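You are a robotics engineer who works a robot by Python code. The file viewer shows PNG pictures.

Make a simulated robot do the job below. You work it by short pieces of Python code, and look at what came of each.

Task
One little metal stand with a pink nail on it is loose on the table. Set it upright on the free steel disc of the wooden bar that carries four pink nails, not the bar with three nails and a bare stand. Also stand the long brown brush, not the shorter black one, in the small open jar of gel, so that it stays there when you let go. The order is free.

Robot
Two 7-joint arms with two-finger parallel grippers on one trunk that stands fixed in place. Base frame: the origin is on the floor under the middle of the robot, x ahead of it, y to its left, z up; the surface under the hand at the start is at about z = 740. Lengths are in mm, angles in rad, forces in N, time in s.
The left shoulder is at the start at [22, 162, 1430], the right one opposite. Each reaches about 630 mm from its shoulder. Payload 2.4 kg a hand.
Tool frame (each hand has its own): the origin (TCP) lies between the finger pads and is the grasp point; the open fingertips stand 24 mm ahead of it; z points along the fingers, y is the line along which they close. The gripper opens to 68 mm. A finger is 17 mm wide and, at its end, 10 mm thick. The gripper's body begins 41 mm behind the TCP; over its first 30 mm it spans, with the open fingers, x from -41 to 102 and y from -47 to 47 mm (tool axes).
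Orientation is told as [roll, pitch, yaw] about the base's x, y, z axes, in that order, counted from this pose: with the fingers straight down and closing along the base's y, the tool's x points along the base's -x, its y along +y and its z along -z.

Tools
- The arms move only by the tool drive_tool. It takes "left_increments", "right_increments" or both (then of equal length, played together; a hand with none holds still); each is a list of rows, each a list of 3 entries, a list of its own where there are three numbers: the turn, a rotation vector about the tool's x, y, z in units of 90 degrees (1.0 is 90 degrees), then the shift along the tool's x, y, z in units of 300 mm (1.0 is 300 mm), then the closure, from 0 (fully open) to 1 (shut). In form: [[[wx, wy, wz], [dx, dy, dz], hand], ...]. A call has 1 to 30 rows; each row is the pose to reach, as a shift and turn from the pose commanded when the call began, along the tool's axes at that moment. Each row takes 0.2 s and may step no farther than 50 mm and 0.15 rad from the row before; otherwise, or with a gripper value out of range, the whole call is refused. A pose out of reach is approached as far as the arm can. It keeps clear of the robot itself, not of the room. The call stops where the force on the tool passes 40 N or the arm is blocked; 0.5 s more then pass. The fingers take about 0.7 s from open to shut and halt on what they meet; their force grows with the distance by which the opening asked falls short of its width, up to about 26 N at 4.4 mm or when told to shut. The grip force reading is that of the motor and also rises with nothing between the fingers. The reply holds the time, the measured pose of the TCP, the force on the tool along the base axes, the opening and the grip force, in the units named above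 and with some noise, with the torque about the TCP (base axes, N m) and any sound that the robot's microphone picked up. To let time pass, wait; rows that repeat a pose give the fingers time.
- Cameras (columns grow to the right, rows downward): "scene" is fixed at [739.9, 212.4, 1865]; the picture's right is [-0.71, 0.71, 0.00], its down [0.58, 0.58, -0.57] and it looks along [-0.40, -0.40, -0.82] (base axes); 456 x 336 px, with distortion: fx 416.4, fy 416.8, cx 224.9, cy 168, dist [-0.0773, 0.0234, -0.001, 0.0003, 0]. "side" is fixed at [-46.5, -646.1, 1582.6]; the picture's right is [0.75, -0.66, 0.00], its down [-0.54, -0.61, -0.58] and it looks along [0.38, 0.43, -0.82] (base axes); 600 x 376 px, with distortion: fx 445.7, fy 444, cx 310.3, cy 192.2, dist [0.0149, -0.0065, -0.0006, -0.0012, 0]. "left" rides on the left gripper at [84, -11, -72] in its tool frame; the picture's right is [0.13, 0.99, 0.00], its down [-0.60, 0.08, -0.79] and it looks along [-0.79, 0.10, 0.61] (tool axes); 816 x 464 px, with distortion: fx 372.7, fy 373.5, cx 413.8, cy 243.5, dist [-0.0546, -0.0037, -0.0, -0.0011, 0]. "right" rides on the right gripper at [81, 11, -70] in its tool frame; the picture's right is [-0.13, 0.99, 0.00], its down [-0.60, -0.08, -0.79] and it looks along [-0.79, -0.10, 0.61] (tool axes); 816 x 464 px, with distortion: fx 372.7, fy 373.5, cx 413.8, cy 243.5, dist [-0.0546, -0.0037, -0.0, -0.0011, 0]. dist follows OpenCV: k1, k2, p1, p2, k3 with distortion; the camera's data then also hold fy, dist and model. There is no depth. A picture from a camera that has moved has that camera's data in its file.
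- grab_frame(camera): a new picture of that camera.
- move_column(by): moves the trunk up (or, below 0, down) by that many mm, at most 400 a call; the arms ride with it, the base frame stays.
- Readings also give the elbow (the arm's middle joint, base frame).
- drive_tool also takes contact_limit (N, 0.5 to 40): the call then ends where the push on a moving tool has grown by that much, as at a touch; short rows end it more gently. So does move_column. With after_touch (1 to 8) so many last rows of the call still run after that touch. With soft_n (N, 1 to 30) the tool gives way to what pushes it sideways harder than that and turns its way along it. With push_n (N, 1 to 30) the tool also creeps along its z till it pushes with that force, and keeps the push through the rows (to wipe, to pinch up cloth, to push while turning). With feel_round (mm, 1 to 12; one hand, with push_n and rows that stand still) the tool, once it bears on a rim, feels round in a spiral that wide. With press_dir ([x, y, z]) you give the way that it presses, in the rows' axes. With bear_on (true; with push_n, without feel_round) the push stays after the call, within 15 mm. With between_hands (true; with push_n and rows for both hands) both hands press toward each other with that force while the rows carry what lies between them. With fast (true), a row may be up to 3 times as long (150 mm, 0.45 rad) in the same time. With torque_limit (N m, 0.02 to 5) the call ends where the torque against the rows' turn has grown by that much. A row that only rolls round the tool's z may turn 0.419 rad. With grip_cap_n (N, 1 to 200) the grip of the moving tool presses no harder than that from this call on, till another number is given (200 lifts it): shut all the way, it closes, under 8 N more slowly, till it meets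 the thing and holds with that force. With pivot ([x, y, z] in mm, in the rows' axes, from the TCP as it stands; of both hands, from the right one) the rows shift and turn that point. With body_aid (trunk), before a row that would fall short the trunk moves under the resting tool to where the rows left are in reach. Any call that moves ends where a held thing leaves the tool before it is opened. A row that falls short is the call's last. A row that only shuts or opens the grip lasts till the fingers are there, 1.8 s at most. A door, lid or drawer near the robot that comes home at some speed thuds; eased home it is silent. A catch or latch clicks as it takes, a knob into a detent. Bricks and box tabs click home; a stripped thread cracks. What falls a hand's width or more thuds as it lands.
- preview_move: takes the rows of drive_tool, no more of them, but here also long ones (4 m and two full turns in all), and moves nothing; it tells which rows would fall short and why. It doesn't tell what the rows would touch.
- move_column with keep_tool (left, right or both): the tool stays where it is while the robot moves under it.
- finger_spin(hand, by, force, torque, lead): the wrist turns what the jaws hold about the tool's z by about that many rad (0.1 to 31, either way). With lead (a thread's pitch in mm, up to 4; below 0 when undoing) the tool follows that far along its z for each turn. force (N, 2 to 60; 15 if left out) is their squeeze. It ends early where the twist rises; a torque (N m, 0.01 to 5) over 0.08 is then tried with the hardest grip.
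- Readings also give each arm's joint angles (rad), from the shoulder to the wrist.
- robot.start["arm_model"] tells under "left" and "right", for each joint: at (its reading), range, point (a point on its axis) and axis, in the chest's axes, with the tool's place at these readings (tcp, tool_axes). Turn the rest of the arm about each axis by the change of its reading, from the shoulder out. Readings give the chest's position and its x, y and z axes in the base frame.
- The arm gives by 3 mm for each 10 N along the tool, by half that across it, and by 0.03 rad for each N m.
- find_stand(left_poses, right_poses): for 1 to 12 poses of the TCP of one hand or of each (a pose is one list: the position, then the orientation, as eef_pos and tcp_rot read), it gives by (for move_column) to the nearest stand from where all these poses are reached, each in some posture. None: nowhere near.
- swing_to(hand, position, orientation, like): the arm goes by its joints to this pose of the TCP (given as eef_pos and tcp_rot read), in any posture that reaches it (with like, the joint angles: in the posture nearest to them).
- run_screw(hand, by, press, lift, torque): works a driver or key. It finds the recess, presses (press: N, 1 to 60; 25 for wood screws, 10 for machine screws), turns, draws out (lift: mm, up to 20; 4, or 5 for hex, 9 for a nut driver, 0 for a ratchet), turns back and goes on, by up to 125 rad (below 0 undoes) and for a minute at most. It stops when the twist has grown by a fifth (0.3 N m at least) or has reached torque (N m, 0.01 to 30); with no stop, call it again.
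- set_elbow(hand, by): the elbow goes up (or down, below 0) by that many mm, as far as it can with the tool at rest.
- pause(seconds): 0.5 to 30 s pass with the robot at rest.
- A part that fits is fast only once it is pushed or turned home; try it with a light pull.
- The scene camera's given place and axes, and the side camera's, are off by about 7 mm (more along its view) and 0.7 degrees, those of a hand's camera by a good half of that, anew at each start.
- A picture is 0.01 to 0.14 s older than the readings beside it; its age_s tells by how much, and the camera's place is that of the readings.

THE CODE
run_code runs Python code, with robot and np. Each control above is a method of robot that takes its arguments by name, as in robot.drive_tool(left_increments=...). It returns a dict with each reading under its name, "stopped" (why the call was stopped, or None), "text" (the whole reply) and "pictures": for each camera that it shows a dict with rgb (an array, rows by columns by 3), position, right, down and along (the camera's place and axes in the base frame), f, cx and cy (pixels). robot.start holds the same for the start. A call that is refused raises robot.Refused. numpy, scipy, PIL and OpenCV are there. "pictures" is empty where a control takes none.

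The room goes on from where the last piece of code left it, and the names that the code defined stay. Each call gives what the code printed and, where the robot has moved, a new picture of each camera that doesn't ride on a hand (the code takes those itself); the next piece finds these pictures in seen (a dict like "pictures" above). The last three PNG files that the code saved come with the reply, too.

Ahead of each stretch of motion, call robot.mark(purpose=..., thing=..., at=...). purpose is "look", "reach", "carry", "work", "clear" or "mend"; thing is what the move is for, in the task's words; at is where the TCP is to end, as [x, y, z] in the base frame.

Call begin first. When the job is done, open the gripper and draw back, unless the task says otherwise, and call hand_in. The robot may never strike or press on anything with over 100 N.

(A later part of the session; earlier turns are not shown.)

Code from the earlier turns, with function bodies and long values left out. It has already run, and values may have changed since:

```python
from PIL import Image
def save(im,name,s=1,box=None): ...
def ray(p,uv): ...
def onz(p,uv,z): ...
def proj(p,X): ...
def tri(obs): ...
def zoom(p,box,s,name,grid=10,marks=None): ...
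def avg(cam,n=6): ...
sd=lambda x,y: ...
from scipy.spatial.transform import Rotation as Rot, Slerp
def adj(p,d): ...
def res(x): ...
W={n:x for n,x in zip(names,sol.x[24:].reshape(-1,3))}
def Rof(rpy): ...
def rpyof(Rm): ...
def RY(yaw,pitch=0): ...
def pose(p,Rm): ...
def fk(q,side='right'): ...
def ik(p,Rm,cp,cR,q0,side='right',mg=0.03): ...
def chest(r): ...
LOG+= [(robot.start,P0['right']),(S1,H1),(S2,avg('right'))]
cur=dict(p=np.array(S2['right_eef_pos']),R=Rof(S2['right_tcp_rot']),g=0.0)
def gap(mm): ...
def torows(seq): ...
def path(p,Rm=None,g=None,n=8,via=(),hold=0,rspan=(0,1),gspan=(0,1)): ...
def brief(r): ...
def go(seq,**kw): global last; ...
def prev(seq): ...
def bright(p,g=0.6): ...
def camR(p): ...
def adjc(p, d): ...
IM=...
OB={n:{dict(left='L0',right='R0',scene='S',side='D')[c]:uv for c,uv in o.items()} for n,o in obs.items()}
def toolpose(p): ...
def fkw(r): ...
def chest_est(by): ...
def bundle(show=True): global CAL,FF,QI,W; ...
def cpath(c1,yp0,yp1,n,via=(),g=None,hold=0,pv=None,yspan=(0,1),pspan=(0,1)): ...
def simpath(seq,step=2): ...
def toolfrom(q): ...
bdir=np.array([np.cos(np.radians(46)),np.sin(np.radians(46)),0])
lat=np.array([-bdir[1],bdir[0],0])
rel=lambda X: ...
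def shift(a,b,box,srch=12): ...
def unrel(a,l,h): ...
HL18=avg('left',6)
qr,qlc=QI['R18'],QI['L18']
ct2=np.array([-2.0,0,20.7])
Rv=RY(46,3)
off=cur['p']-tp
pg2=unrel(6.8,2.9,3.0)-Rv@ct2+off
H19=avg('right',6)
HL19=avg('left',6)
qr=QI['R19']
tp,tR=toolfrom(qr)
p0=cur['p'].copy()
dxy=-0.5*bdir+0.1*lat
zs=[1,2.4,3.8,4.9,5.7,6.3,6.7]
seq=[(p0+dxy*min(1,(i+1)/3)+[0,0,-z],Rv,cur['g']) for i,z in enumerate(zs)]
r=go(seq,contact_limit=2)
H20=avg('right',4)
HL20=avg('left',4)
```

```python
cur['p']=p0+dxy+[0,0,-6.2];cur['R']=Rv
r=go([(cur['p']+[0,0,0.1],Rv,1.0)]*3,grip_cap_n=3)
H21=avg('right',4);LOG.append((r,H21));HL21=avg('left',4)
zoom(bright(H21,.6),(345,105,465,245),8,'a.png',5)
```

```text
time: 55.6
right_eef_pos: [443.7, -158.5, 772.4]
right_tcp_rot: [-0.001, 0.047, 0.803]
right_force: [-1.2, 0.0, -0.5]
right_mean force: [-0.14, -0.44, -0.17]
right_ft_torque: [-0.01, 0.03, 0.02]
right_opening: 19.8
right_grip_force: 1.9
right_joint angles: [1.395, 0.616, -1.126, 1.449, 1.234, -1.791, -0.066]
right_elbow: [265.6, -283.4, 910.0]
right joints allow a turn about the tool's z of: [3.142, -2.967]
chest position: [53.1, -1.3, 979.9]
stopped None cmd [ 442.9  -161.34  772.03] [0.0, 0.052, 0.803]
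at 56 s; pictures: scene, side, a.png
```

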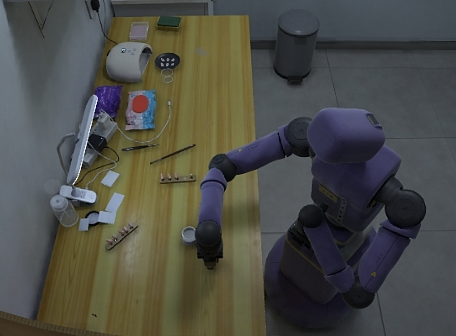

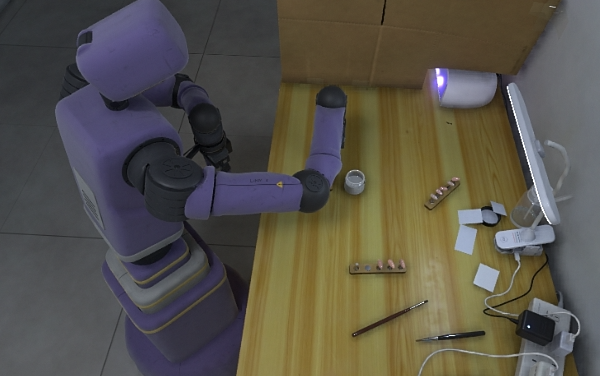

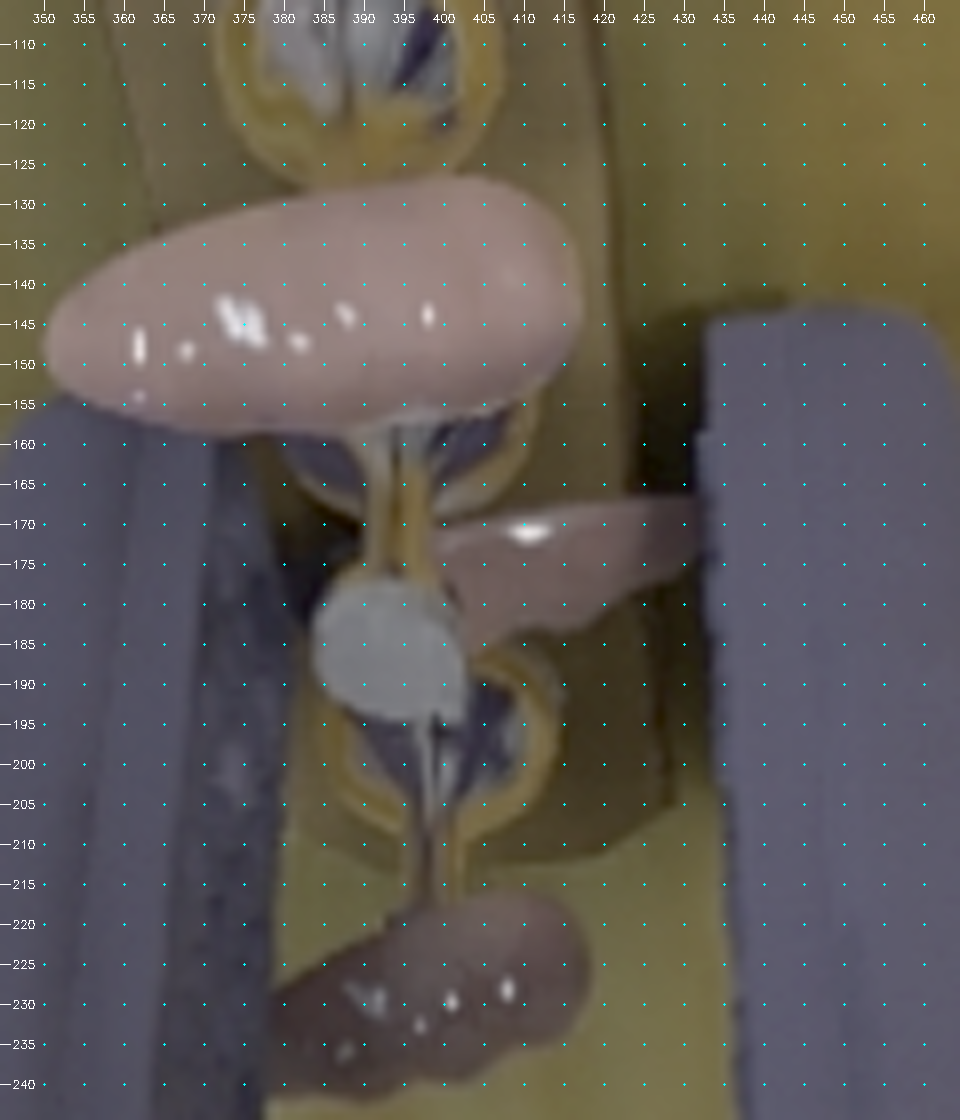

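```python
c0=cur['p']+cur['R']@ct2
seq=[(cur['p']+[0,0,z]+0.3*bdir*min(1,z/8),Rv,1.0) for z in(0,0.7,2.5,6,10,14,18,21,23)]
cA=c0+[0,0,23]+0.3*bdir;cB=c0+(-1.0-7.1)*bdir+(1.0-2.9)*lat+[0,0,21]
for i in range(1,9):
    t=i/8;s=t*t*(3-2*t);Rm=RY(46,3-38*s);seq.append((cA+(cB-cA)*s+[0,0,2.0*np.sin(np.pi*t)]-Rm@ct2,Rm,1.0))
simpath(seq,8);prev(seq)
robot.mark(purpose='mend',thing='pink nail that came off the stand',at=(seq[-1][0]-[0,0,6]).round(1).tolist())
r=go(seq)
H22=avg('right',4);LOG.append((r,H22));HL22=avg('left',4)
zoom(bright(H22,.7),(345,95,465,215),9,'a.png',5)
zoom(bright(HL22,.75),(110,365,210,455),11,'b.png',5)
```

```text
0 tcp [ 443. -161.  772.] q [ 1.39  0.62 -1.12  1.43  1.23 -1.79 -0.09] 0.0 el [ 268. -281.  910.] cam [ 373. -233.  845.]
8 tcp [ 443. -161.  795.] q [ 1.44  0.62 -1.11  1.44  1.26 -1.84 -0.07] 0.0 el [ 271. -281.  921.] cam [ 373. -233.  868.]
16 tcp [ 430. -178.  788.] q [ 1.09  1.11 -0.94  1.9   1.38 -1.06 -0.14] 0.0 el [ 177. -366.  910.] cam [ 344. -267.  784.]
every row is in reach
time: 59.3
right_eef_pos: [432.2, -176.7, 788.9]
right_tcp_rot: [-0.004, -0.615, 0.8]
right_force: [0.0, -0.5, -0.7]
right_ft_torque: [0.0, -0.04, 0.0]
right_opening: 19.8
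right_grip_force: 2.4
right_joint angles: [1.087, 1.103, -0.927, 1.916, 1.365, -1.073, -0.11]
right_elbow: [173.8, -363.6, 909.4]
right joints allow a turn about the tool's z of: [3.142, -2.793]
chest position: [52.5, -1.9, 979.5]
stopped None cmd [ 429.89 -177.54  788.06] [0.0, -0.611, 0.803]
at 59 s; pictures: scene, side, a.png, b.png
```

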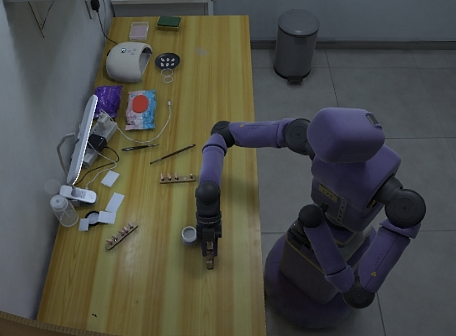

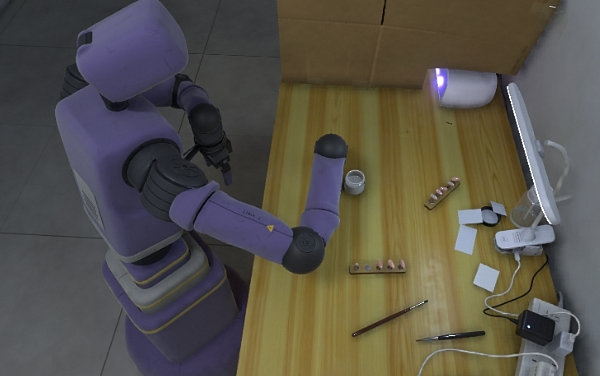

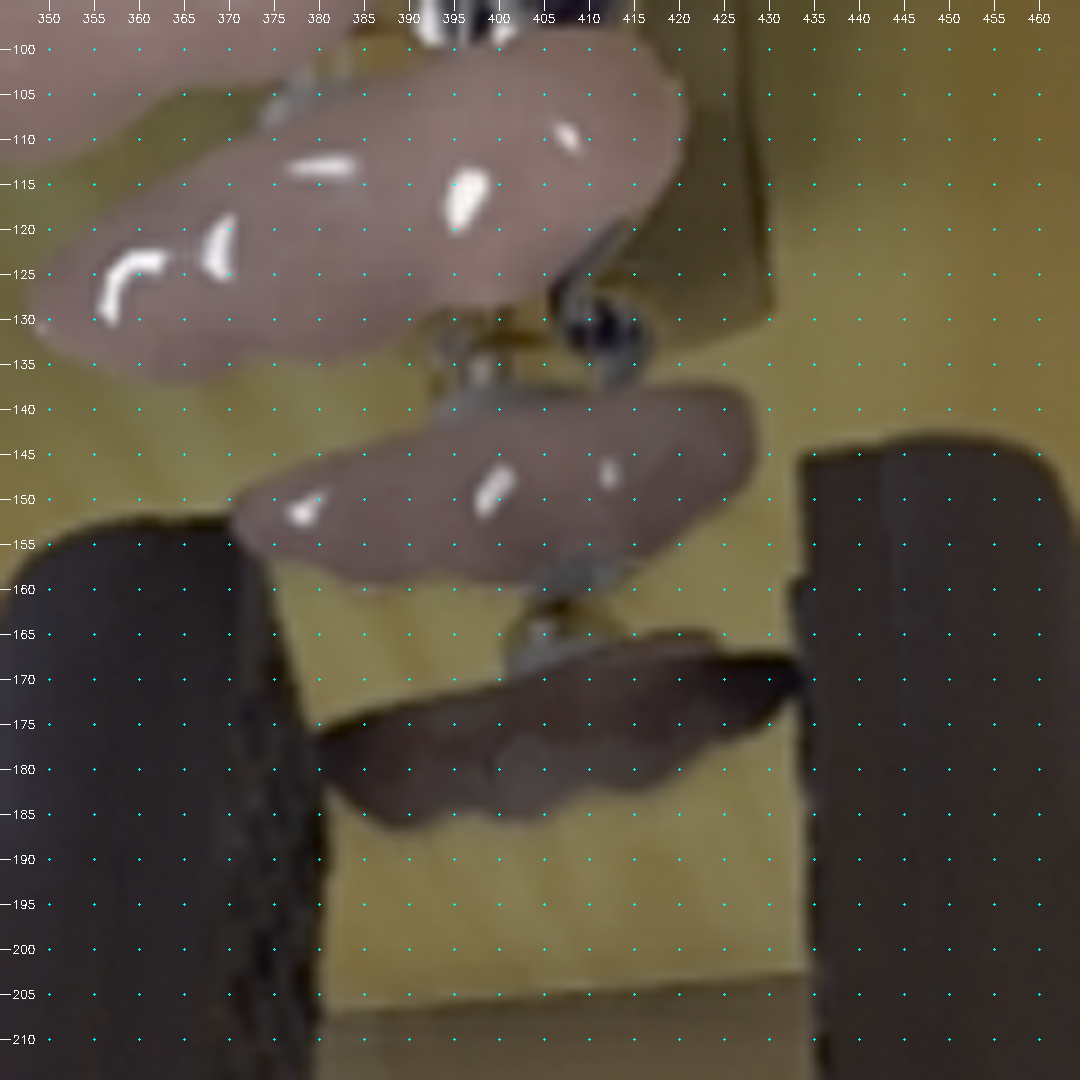

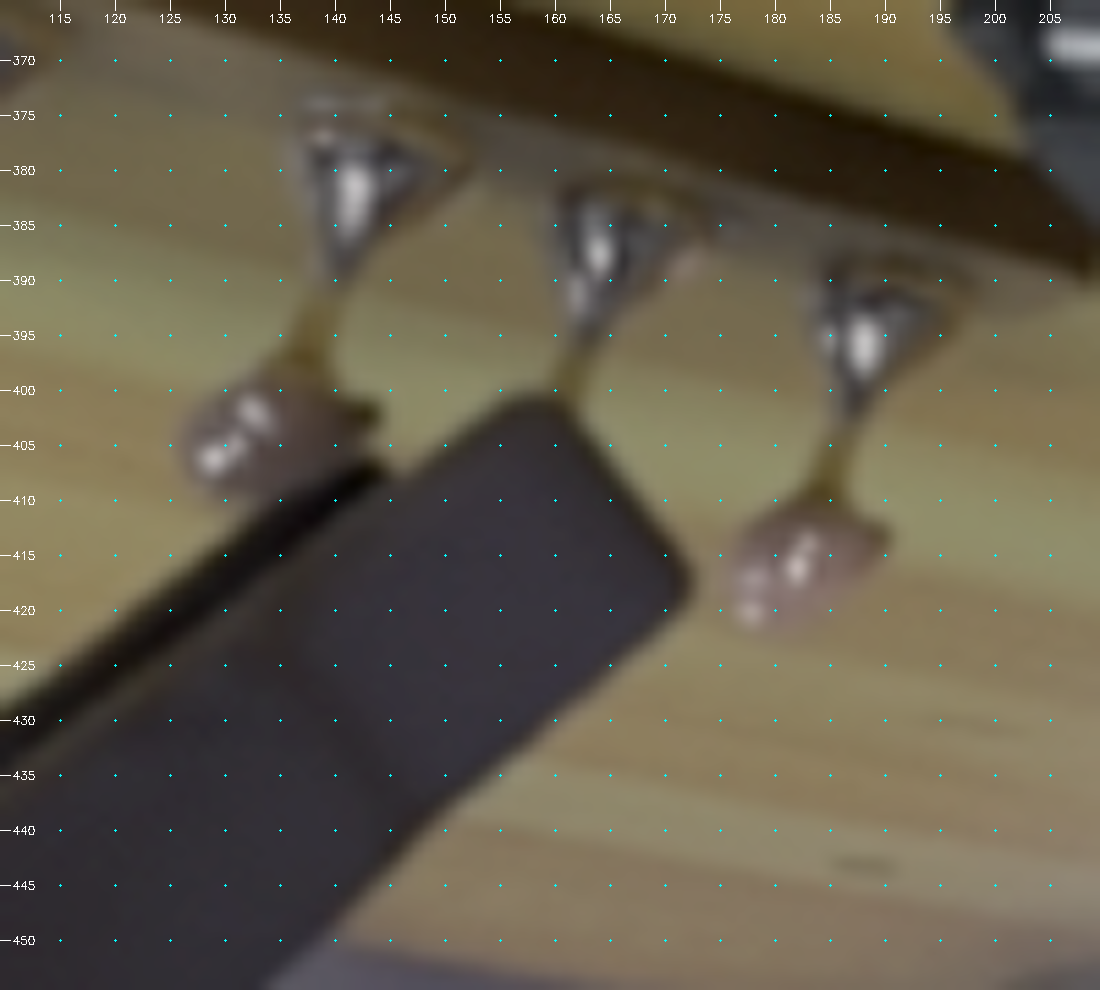

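```python
IM['R21']=('right',H21);IM['R22']=('right',H22);IM['L22']=('left',HL22)
for n,uv in dict(n3tip=(350.2,147.5),n3back=(417.4,142),barc=(428.7,205),n3=(385,142.7),n5=(397.3,229),pad=(393,185.8)).items():OB[n]['R21']=uv
for n,uv in dict(n3tip=(370,152.5),n3back=(428.8,144),barc=(430.6,128.5),n3=(399.7,148.3),n2=(385,117)).items():OB[n]['R22']=uv
sh=shift(HL18,HL22,(60,335,125,402),5)[0];print(sh,shift(HL18,HL22,(8,350,50,425),5))
for n in('n3','n5'):OB[n]['L22']=tuple(np.array(OB[n]['L18'])+sh)
bundle(False)
tp,tR=toolfrom(QI['R21']);print('ct at grip',rel(tp+tR@ct2))
ends=[onz(QI['R21'],uv,W['disc'][2]+h) for uv,h in(((379.8,178),3.3),((433.5,169),2.4))];print([rel(e) for e in ends])
eT=np.array([tR.T@(e-tp) for e in ends]);nT=eT.mean(0);print(eT)
tp,tR=toolfrom(QI['R22']);print('now',[rel(tp+tR@e) for e in eT],rel(tp+tR@nT),'pad',rel(W['pad']),cur['p']-tp)
fm=lambda tp,tR,g:[tp+tR@np.array([x,y,24]) for x in(-8.5,8.5) for y in(-g,g,g+8.5)]
zoom(bright(HL22,.75),(110,365,210,455),11,'b.png',5,proj(QI['L22'],fm(tp,tR,10.5)+[tp+tR@nT,W['pad']]))
zoom(bright(HL21,.75),(110,365,210,455),11,'a.png',5,proj(QI['L18'],fm(*toolfrom(QI['R21']),10.5)))
```

```text
[0.25 0.  ] (array([0., 0.]), 0.99)
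ct at grip [7.15 2.93 4.18]
[array([ 7.91, -7.02,  3.3 ]), array([ 7.03, 12.8 ,  2.4 ])]
[[-2.83 -9.95 21.53]
 [-1.93  9.87 22.51]]
now [array([-0.08, -9.82, 24.77]), array([-0.14, 10.  , 23.44])] [-0.11  0.09 24.1 ] pad [-1.09  0.12 18.95] [-0.68 -0.96  1.79]
at 59 s; pictures: b.png, a.png
```

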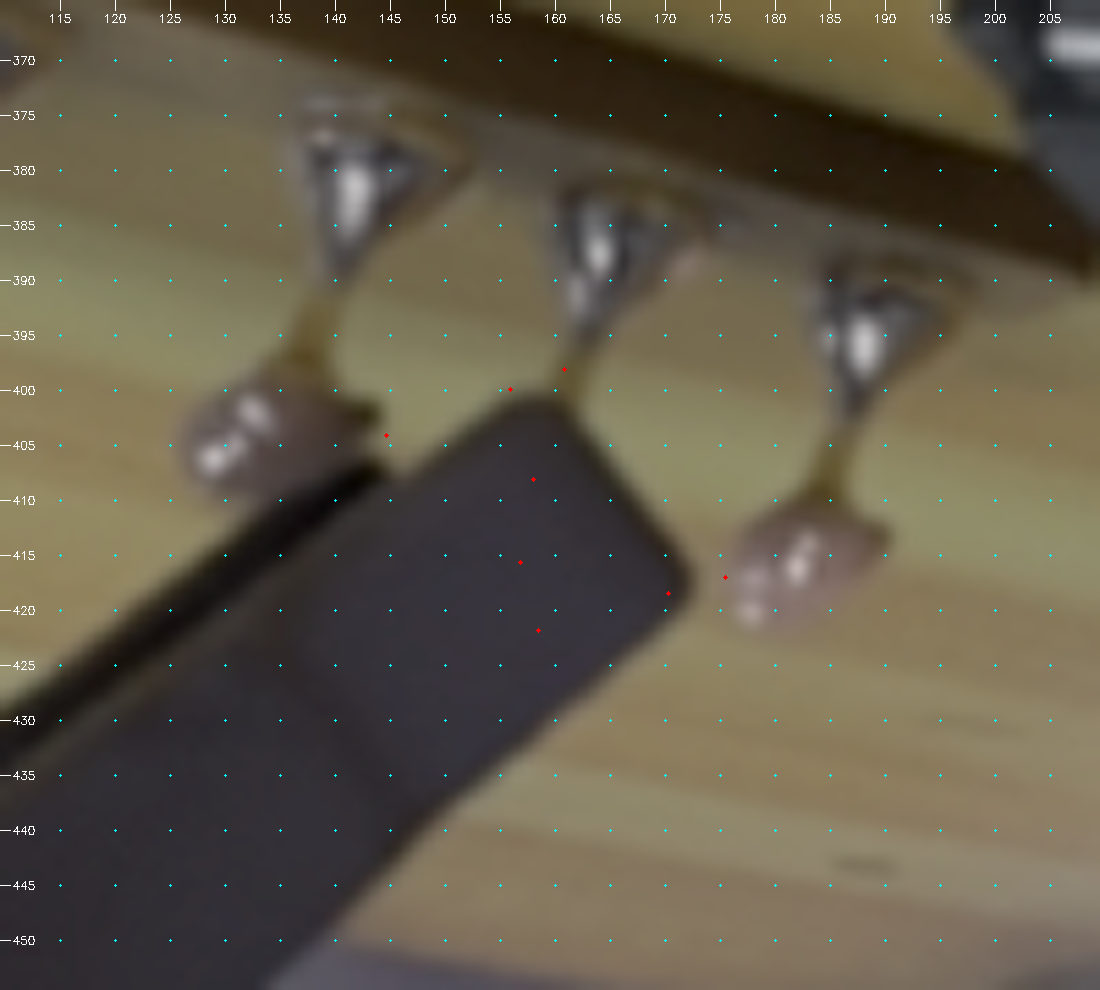

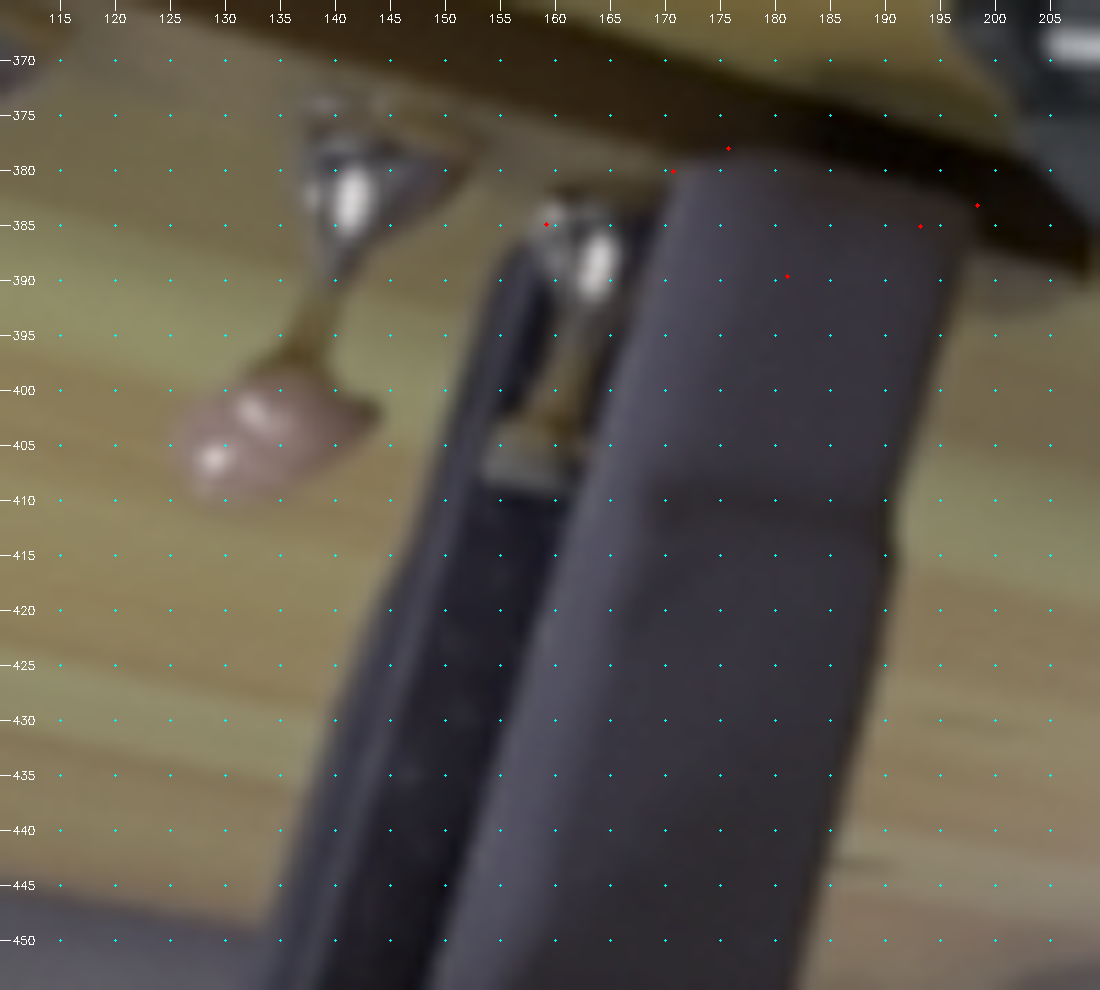

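```python
Rn=Rot.from_rotvec(bdir*np.radians(4.5)).as_matrix()@RY(46,-37)
n0=cur['p']+cur['R']@nT;d=-0.6*bdir+0.4*lat+[0,0,-3.4]
rv=Rot.from_matrix(cur['R'].T@Rn).as_rotvec();seq=[]
for i in range(1,6):
    t=i/5;s=t*t*(3-2*t);Rm=cur['R']@Rot.from_rotvec(rv*min(1,s*1.4)).as_matrix();seq.append((n0+d*s-Rm@nT,Rm,1.0))
r=go(seq)
H23=avg('right',4);LOG.append((r,H23));HL23=avg('left',4)
zoom(bright(H23,.7),(345,95,465,215),9,'a.png',5)
zoom(bright(HL23,.75),(110,365,210,455),11,'b.png',5)
```

```text
time: 60.4
right_eef_pos: [430.9, -177.2, 785.3]
right_tcp_rot: [0.096, -0.649, 0.745]
right_force: [-0.4, 0.0, 0.2]
right_ft_torque: [-0.03, 0.01, 0.02]
right_opening: 19.8
right_grip_force: 2.9
right_joint angles: [1.052, 1.112, -0.906, 1.871, 1.468, -1.03, -0.175]
right_elbow: [168.8, -367.4, 906.6]
right joints allow a turn about the tool's z of: [3.142, -2.793]
chest position: [52.5, -1.9, 979.5]
stopped None cmd [ 429.7  -178.99  784.1 ] [0.098, -0.643, 0.744]
at 60 s; pictures: scene, side, a.png, b.png
```

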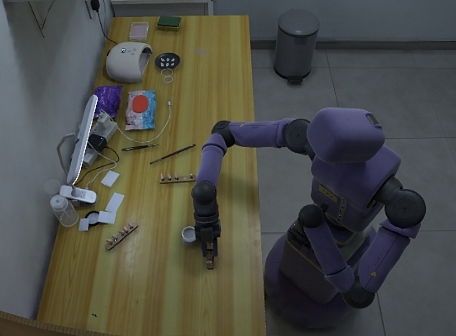

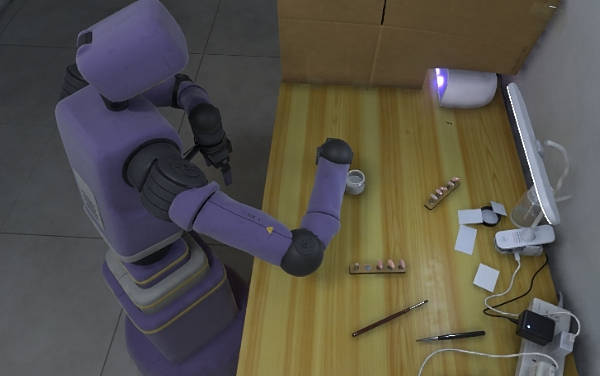

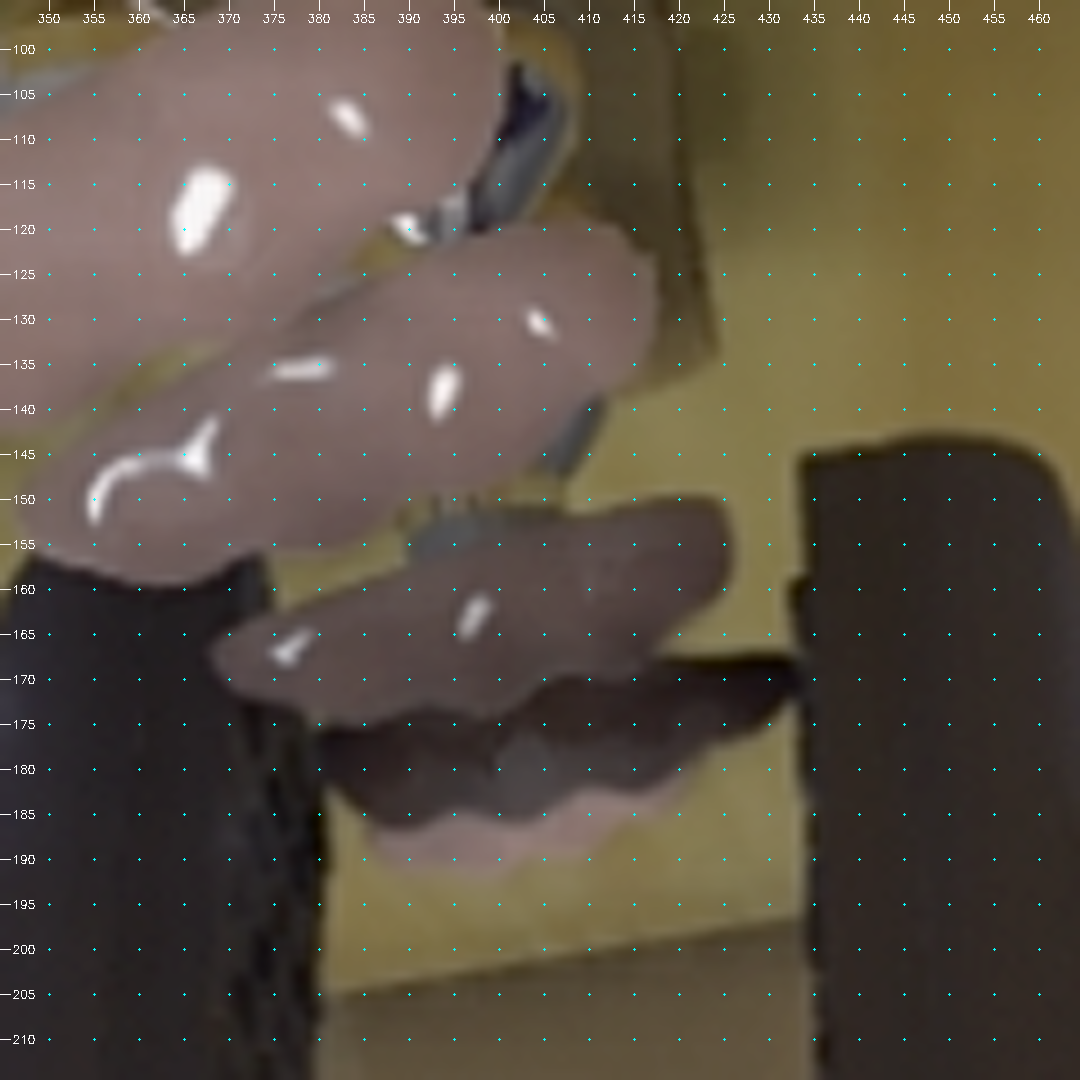

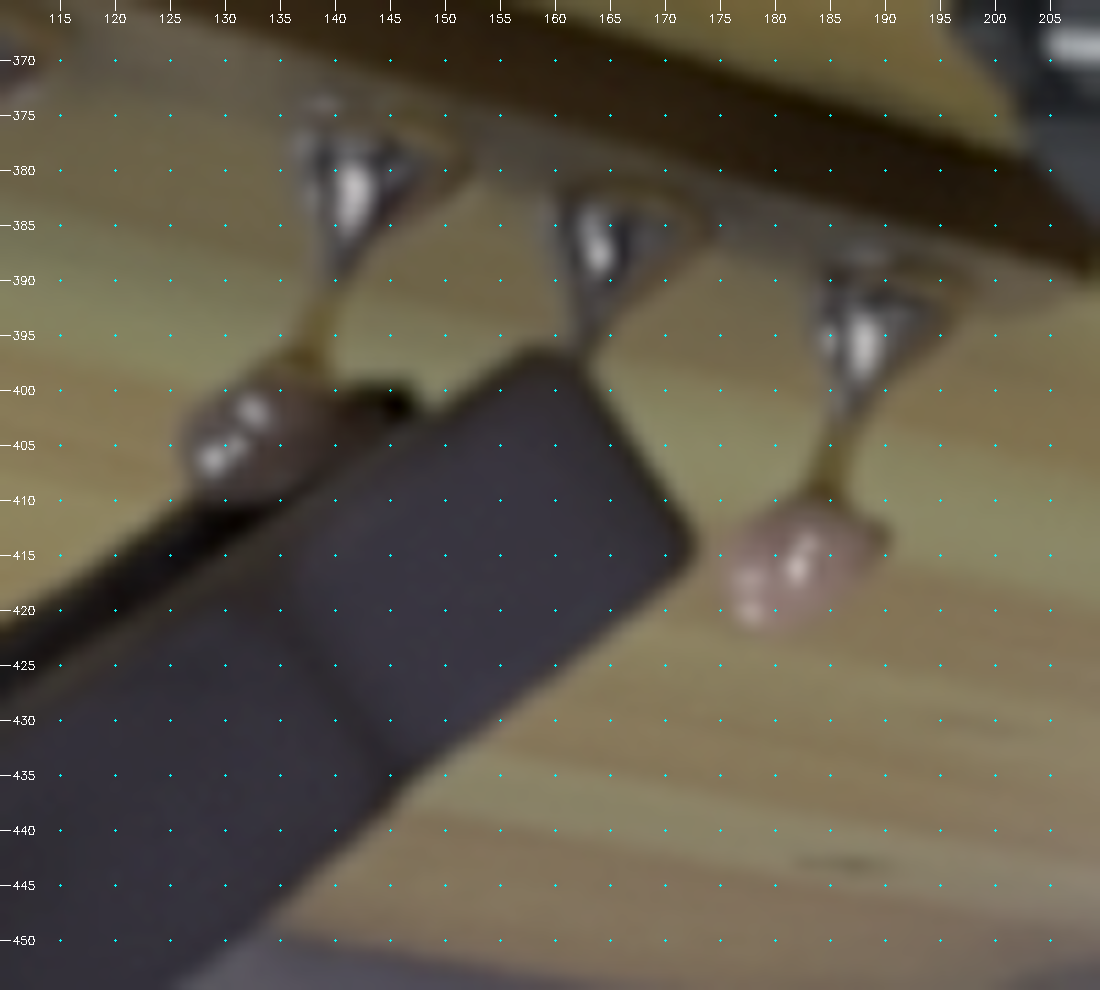

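```python
IM['R23']=('right',H23)
for n,uv in dict(n3tip=(368,167.7),n3back=(426,155.5),barc=(424.8,134.5),n3=(397.3,161.8),n2=(382.5,139)).items():OB[n]['R23']=uv
bundle(False)
tp,tR=toolfrom(QI['R23']);print('now',[rel(tp+tR@e) for e in eT],rel(tp+tR@nT),'pad',rel(W['pad']),cur['p']-tp)
for y in(-9.9,9.9):print([rel(tp+tR@[8.5,y,z]) for z in(24,14,11,8)])
print(rel(W['n3tip']),rel(W['n3back']))
print(proj(QI['L22'],fm(tp,tR,10.5)),proj(QI['R23'],[W['pad']]))
```

```text
now [array([-0.41, -8.68, 20.46]), array([-0.5 , 11.17, 20.61])] [-0.46  1.24 20.53] pad [-1.09  0.12 18.94] [-0.28 -1.56  1.84]
[array([-7.91, -7.98, 11.65]), array([-13.98,  -8.56,  19.57]), array([-15.8 ,  -8.73,  21.95]), array([-17.62,  -8.91,  24.33])]
[array([-7.89, 11.77, 13.11]), array([-13.96,  11.19,  21.04]), array([-15.78,  11.01,  23.41]), array([-17.6 ,  10.84,  25.79])]
[-18.    -9.19  20.26] [-16.86   9.82  19.29]
[[160.51 415.9 ]
 [171.48 414.51]
 [176.23 413.9 ]
 [147.86 397.49]
 [158.31 395.24]
 [162.84 394.26]] [[402.53 169.38]]
at 60 s; pictures: none, as the robot has not moved
```

```python
p0=cur['p'].copy();dxy=-0.25*bdir-0.7*lat
zs=[0.3,0.7,1.1,1.5,1.8,2.1,2.3]
seq=[(p0+dxy*min(1,(i+1)/2)+[0,0,-z],Rn,1.0) for i,z in enumerate(zs)];seq+=[seq[-1]]*3
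r=go(seq,contact_limit=2.5)
H24=avg('right',4);LOG.append((r,H24));HL24=avg('left',4)
zoom(bright(H24,.6),(345,105,465,225),9,'a.png',5)
zoom(bright(HL24,.75),(110,365,210,455),11,'b.png',5)
print(shift(HL23,HL24,(60,335,125,402),5),shift(HL23,HL24,(158,402,175,425),6))
```

```text
time: 62.6
right_eef_pos: [430.9, -177.5, 781.8]
right_tcp_rot: [0.092, -0.647, 0.747]
right_force: [0.1, -0.5, 0.7]
right_mean force: [0.14, -0.26, 0.92]
right_ft_torque: [0.04, 0.0, 0.0]
right_opening: 19.7
right_grip_force: 2.3
right_joint angles: [1.047, 1.11, -0.908, 1.866, 1.466, -1.023, -0.182]
right_elbow: [173.1, -366.6, 905.1]
right joints allow a turn about the tool's z of: [3.142, -2.793]
chest position: [52.5, -1.9, 979.5]
stopped None cmd [ 430.03 -179.66  781.8 ] [0.098, -0.643, 0.744]
(array([-4.62, -1.62]), 0.91) (array([ 0.25, -3.75]), 0.98)
at 63 s; pictures: scene, side, a.png, b.png
```

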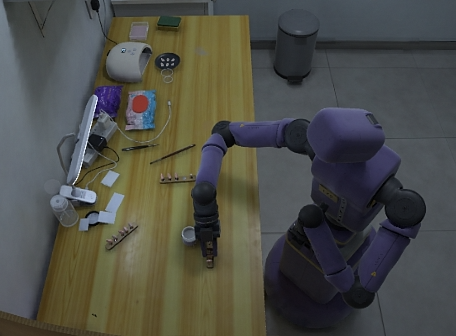

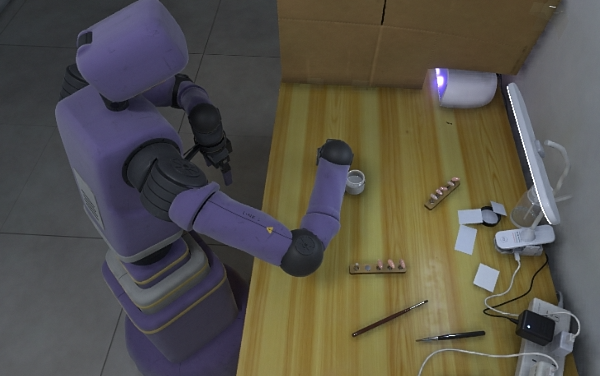

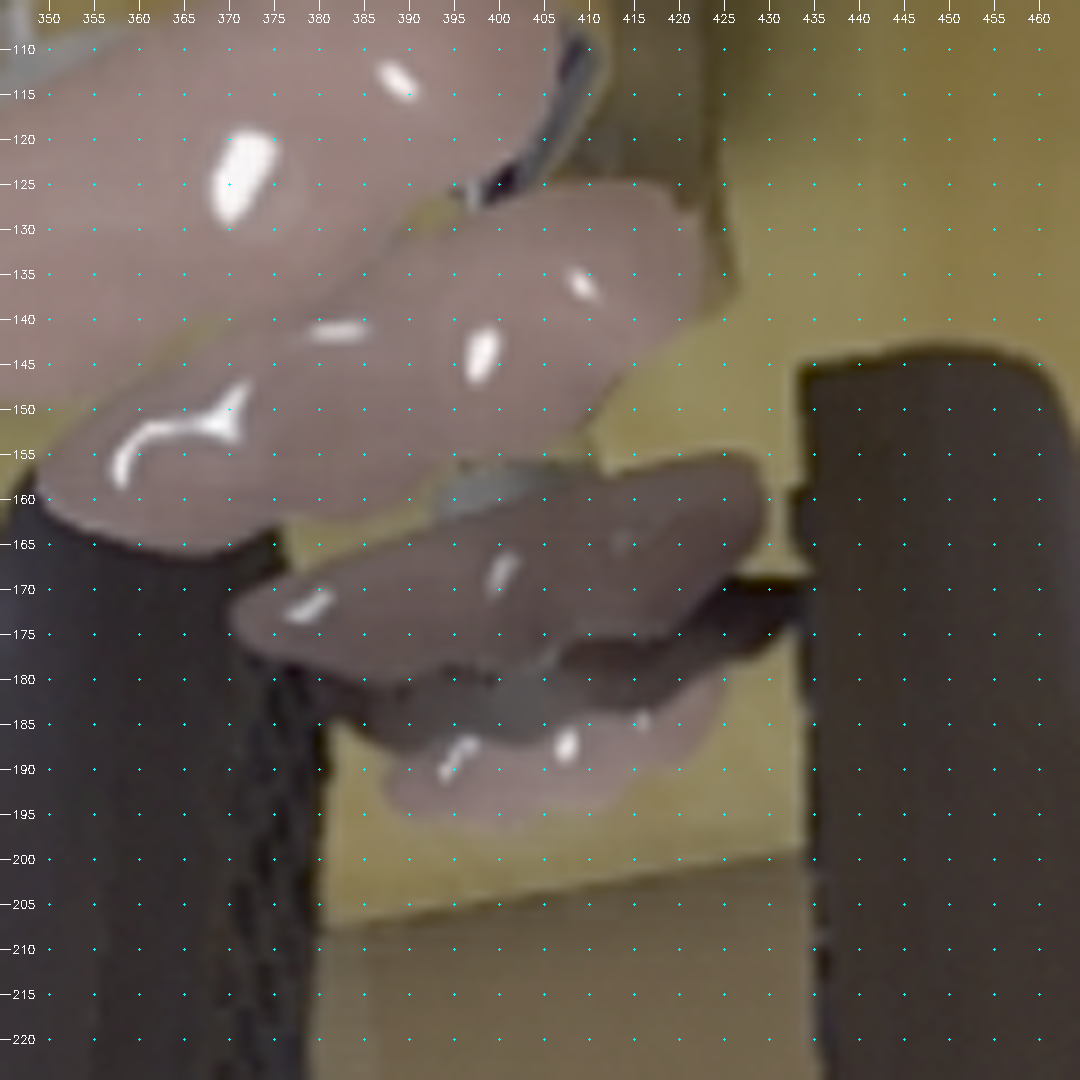

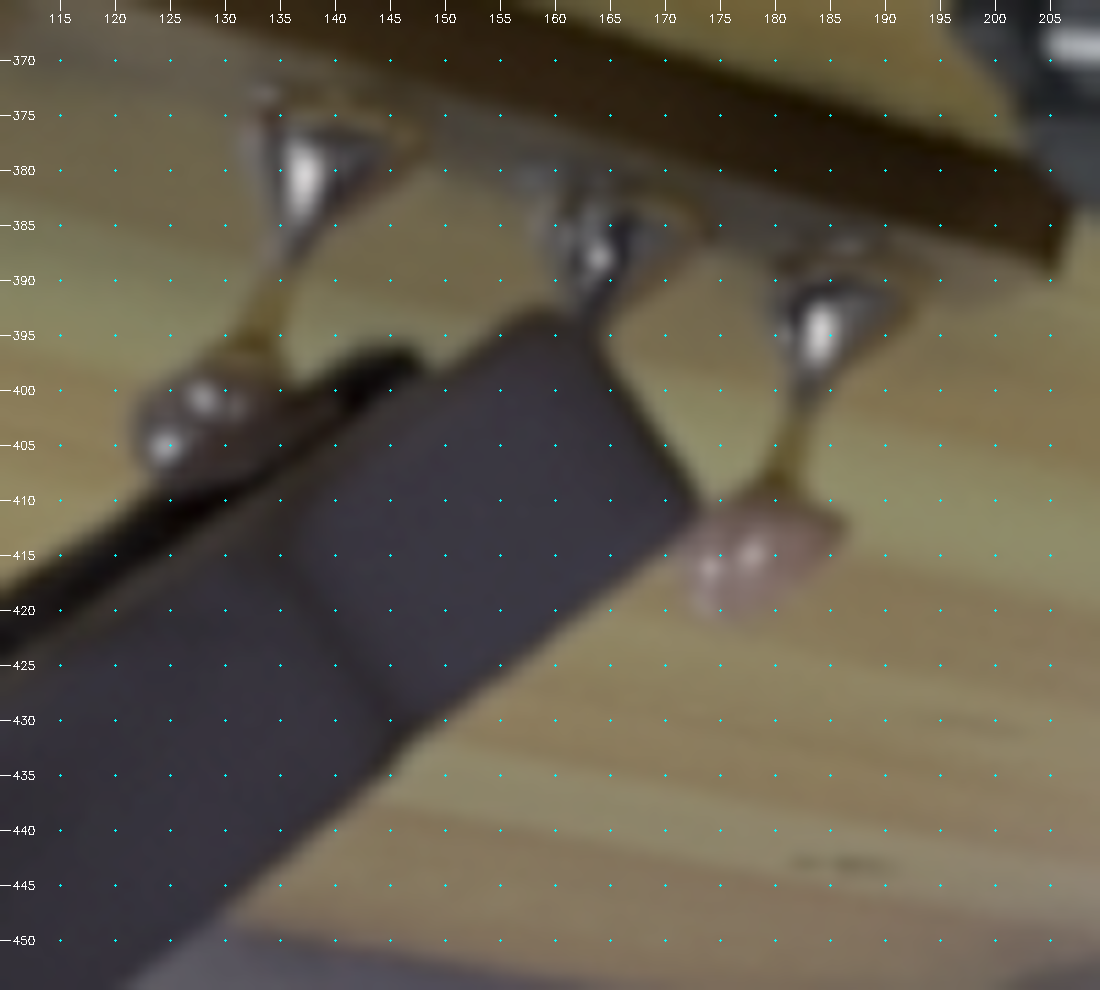

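```python
HL24=avg('left',12);H24=avg('right',12)
def side_by(ps,box,s,name,g=.7):
    ims=[]
    for p in ps:
        zoom(bright(p,g),box,s,'/tmp/t.jpg',5);ims.append(np.array(Image.open('/tmp/t.jpg')))
    Image.fromarray(np.vstack(ims)).save(name)
side_by([HL18,HL23,HL24],(125,370,205,402),14,'a.png')
zoom(bright(H24,.5),(320,40,470,210),7,'b.png',10)
print(shift(HL23,HL24,(8,350,45,425),5),shift(HL23,HL24,(179,385,198,408),8),shift(HL23,HL24,(160,384,172,392),6))
```

```text
(array([0., 0.]), 1.0) (array([-4.  , -0.88]), 0.97) (array([-0.12,  0.12]), 0.89)
at 63 s; pictures: a.png, b.png
```

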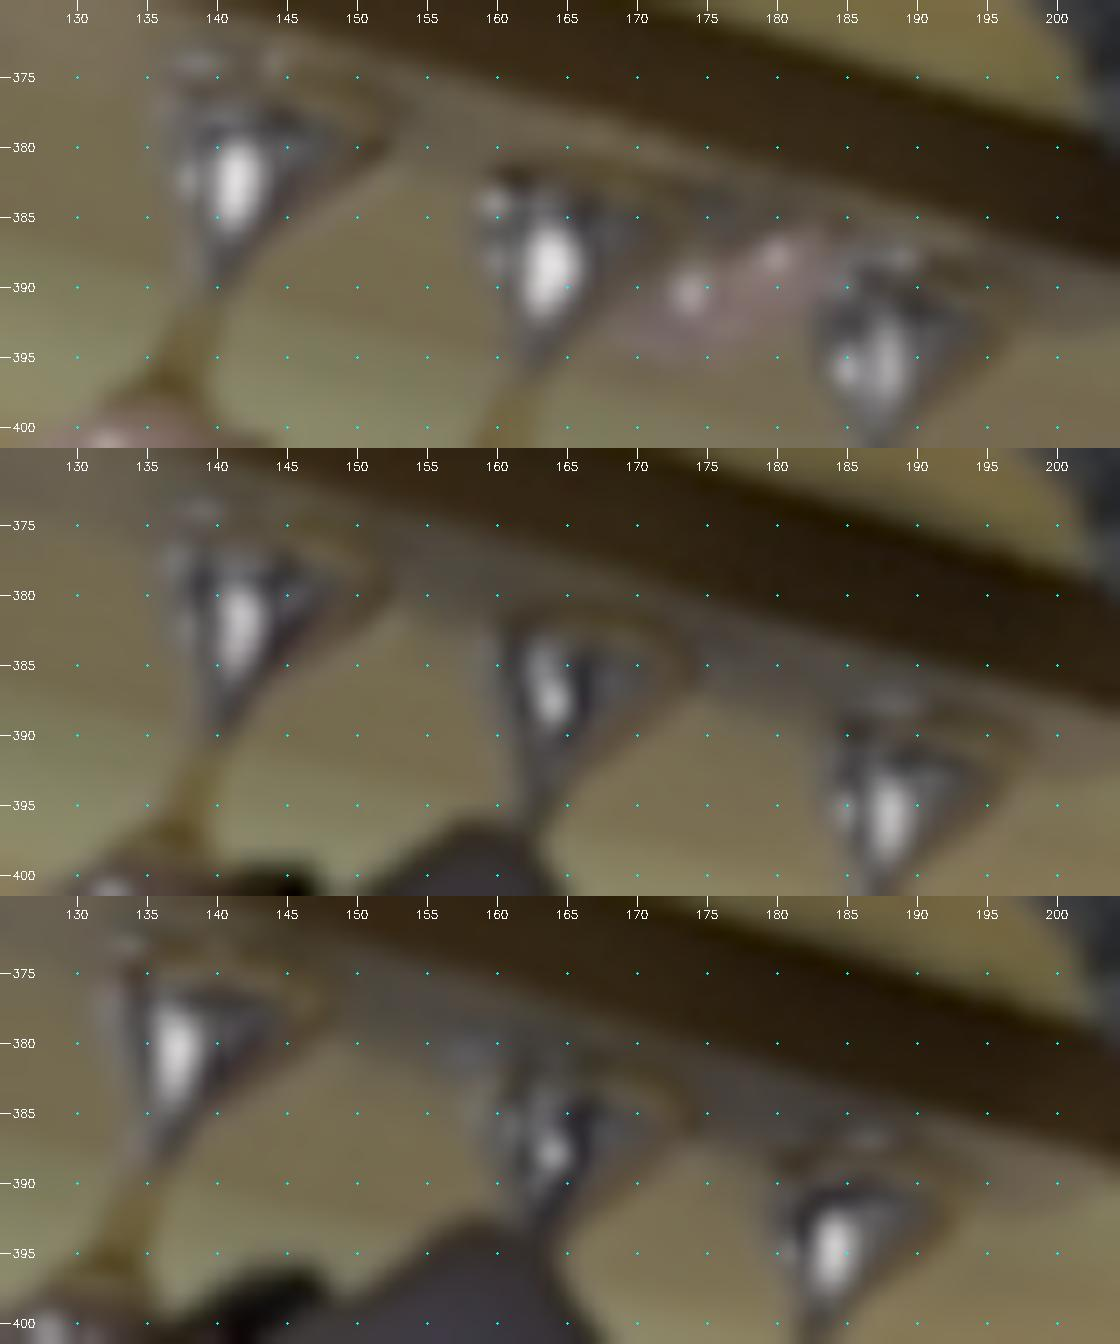

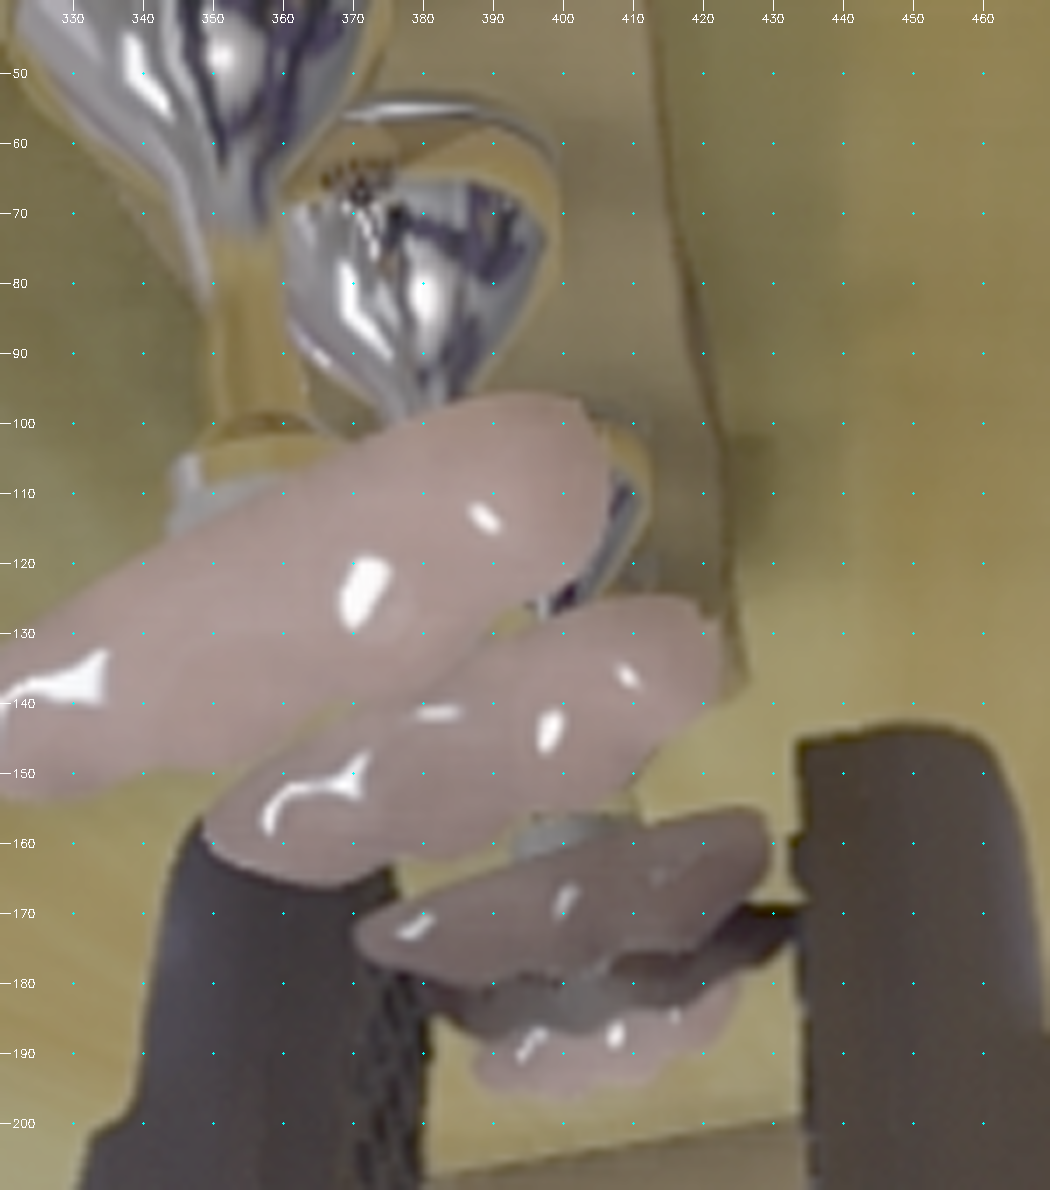

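```python
p0=cur['p'].copy()
robot.mark(purpose='clear',thing='metal stand with a pink nail',at=(p0+[0,0,35]).round(1).tolist())
seq=[(p0+[0,0,0.2],Rn,gap(32))]*2+[(p0+[0,0,z],Rn,gap(32)) for z in(3,10,20,30,35)]
r=go(seq)
H25=avg('right',6);LOG.append((r,H25));HL25=avg('left',8)
zoom(bright(H25,.75),(330,0,470,150),7,'a.png',10)
zoom(bright(HL25,.75),(110,360,210,440),11,'b.png',5)
```

```text
time: 65.1
right_eef_pos: [431.0, -176.3, 817.3]
right_tcp_rot: [0.094, -0.647, 0.747]
right_force: [0.2, -0.1, -0.9]
right_ft_torque: [0.03, -0.01, 0.02]
right_opening: 31.6
right_grip_force: 0.0
right_joint angles: [1.127, 1.114, -0.867, 1.895, 1.506, -1.126, -0.133]
right_elbow: [177.1, -367.2, 914.6]
right joints allow a turn about the tool's z of: [3.142, -2.793]
chest position: [52.6, -1.8, 979.5]
stopped None cmd [ 430.03 -179.66  816.8 ] [0.098, -0.643, 0.744]
at 65 s; pictures: scene, side, a.png, b.png
```

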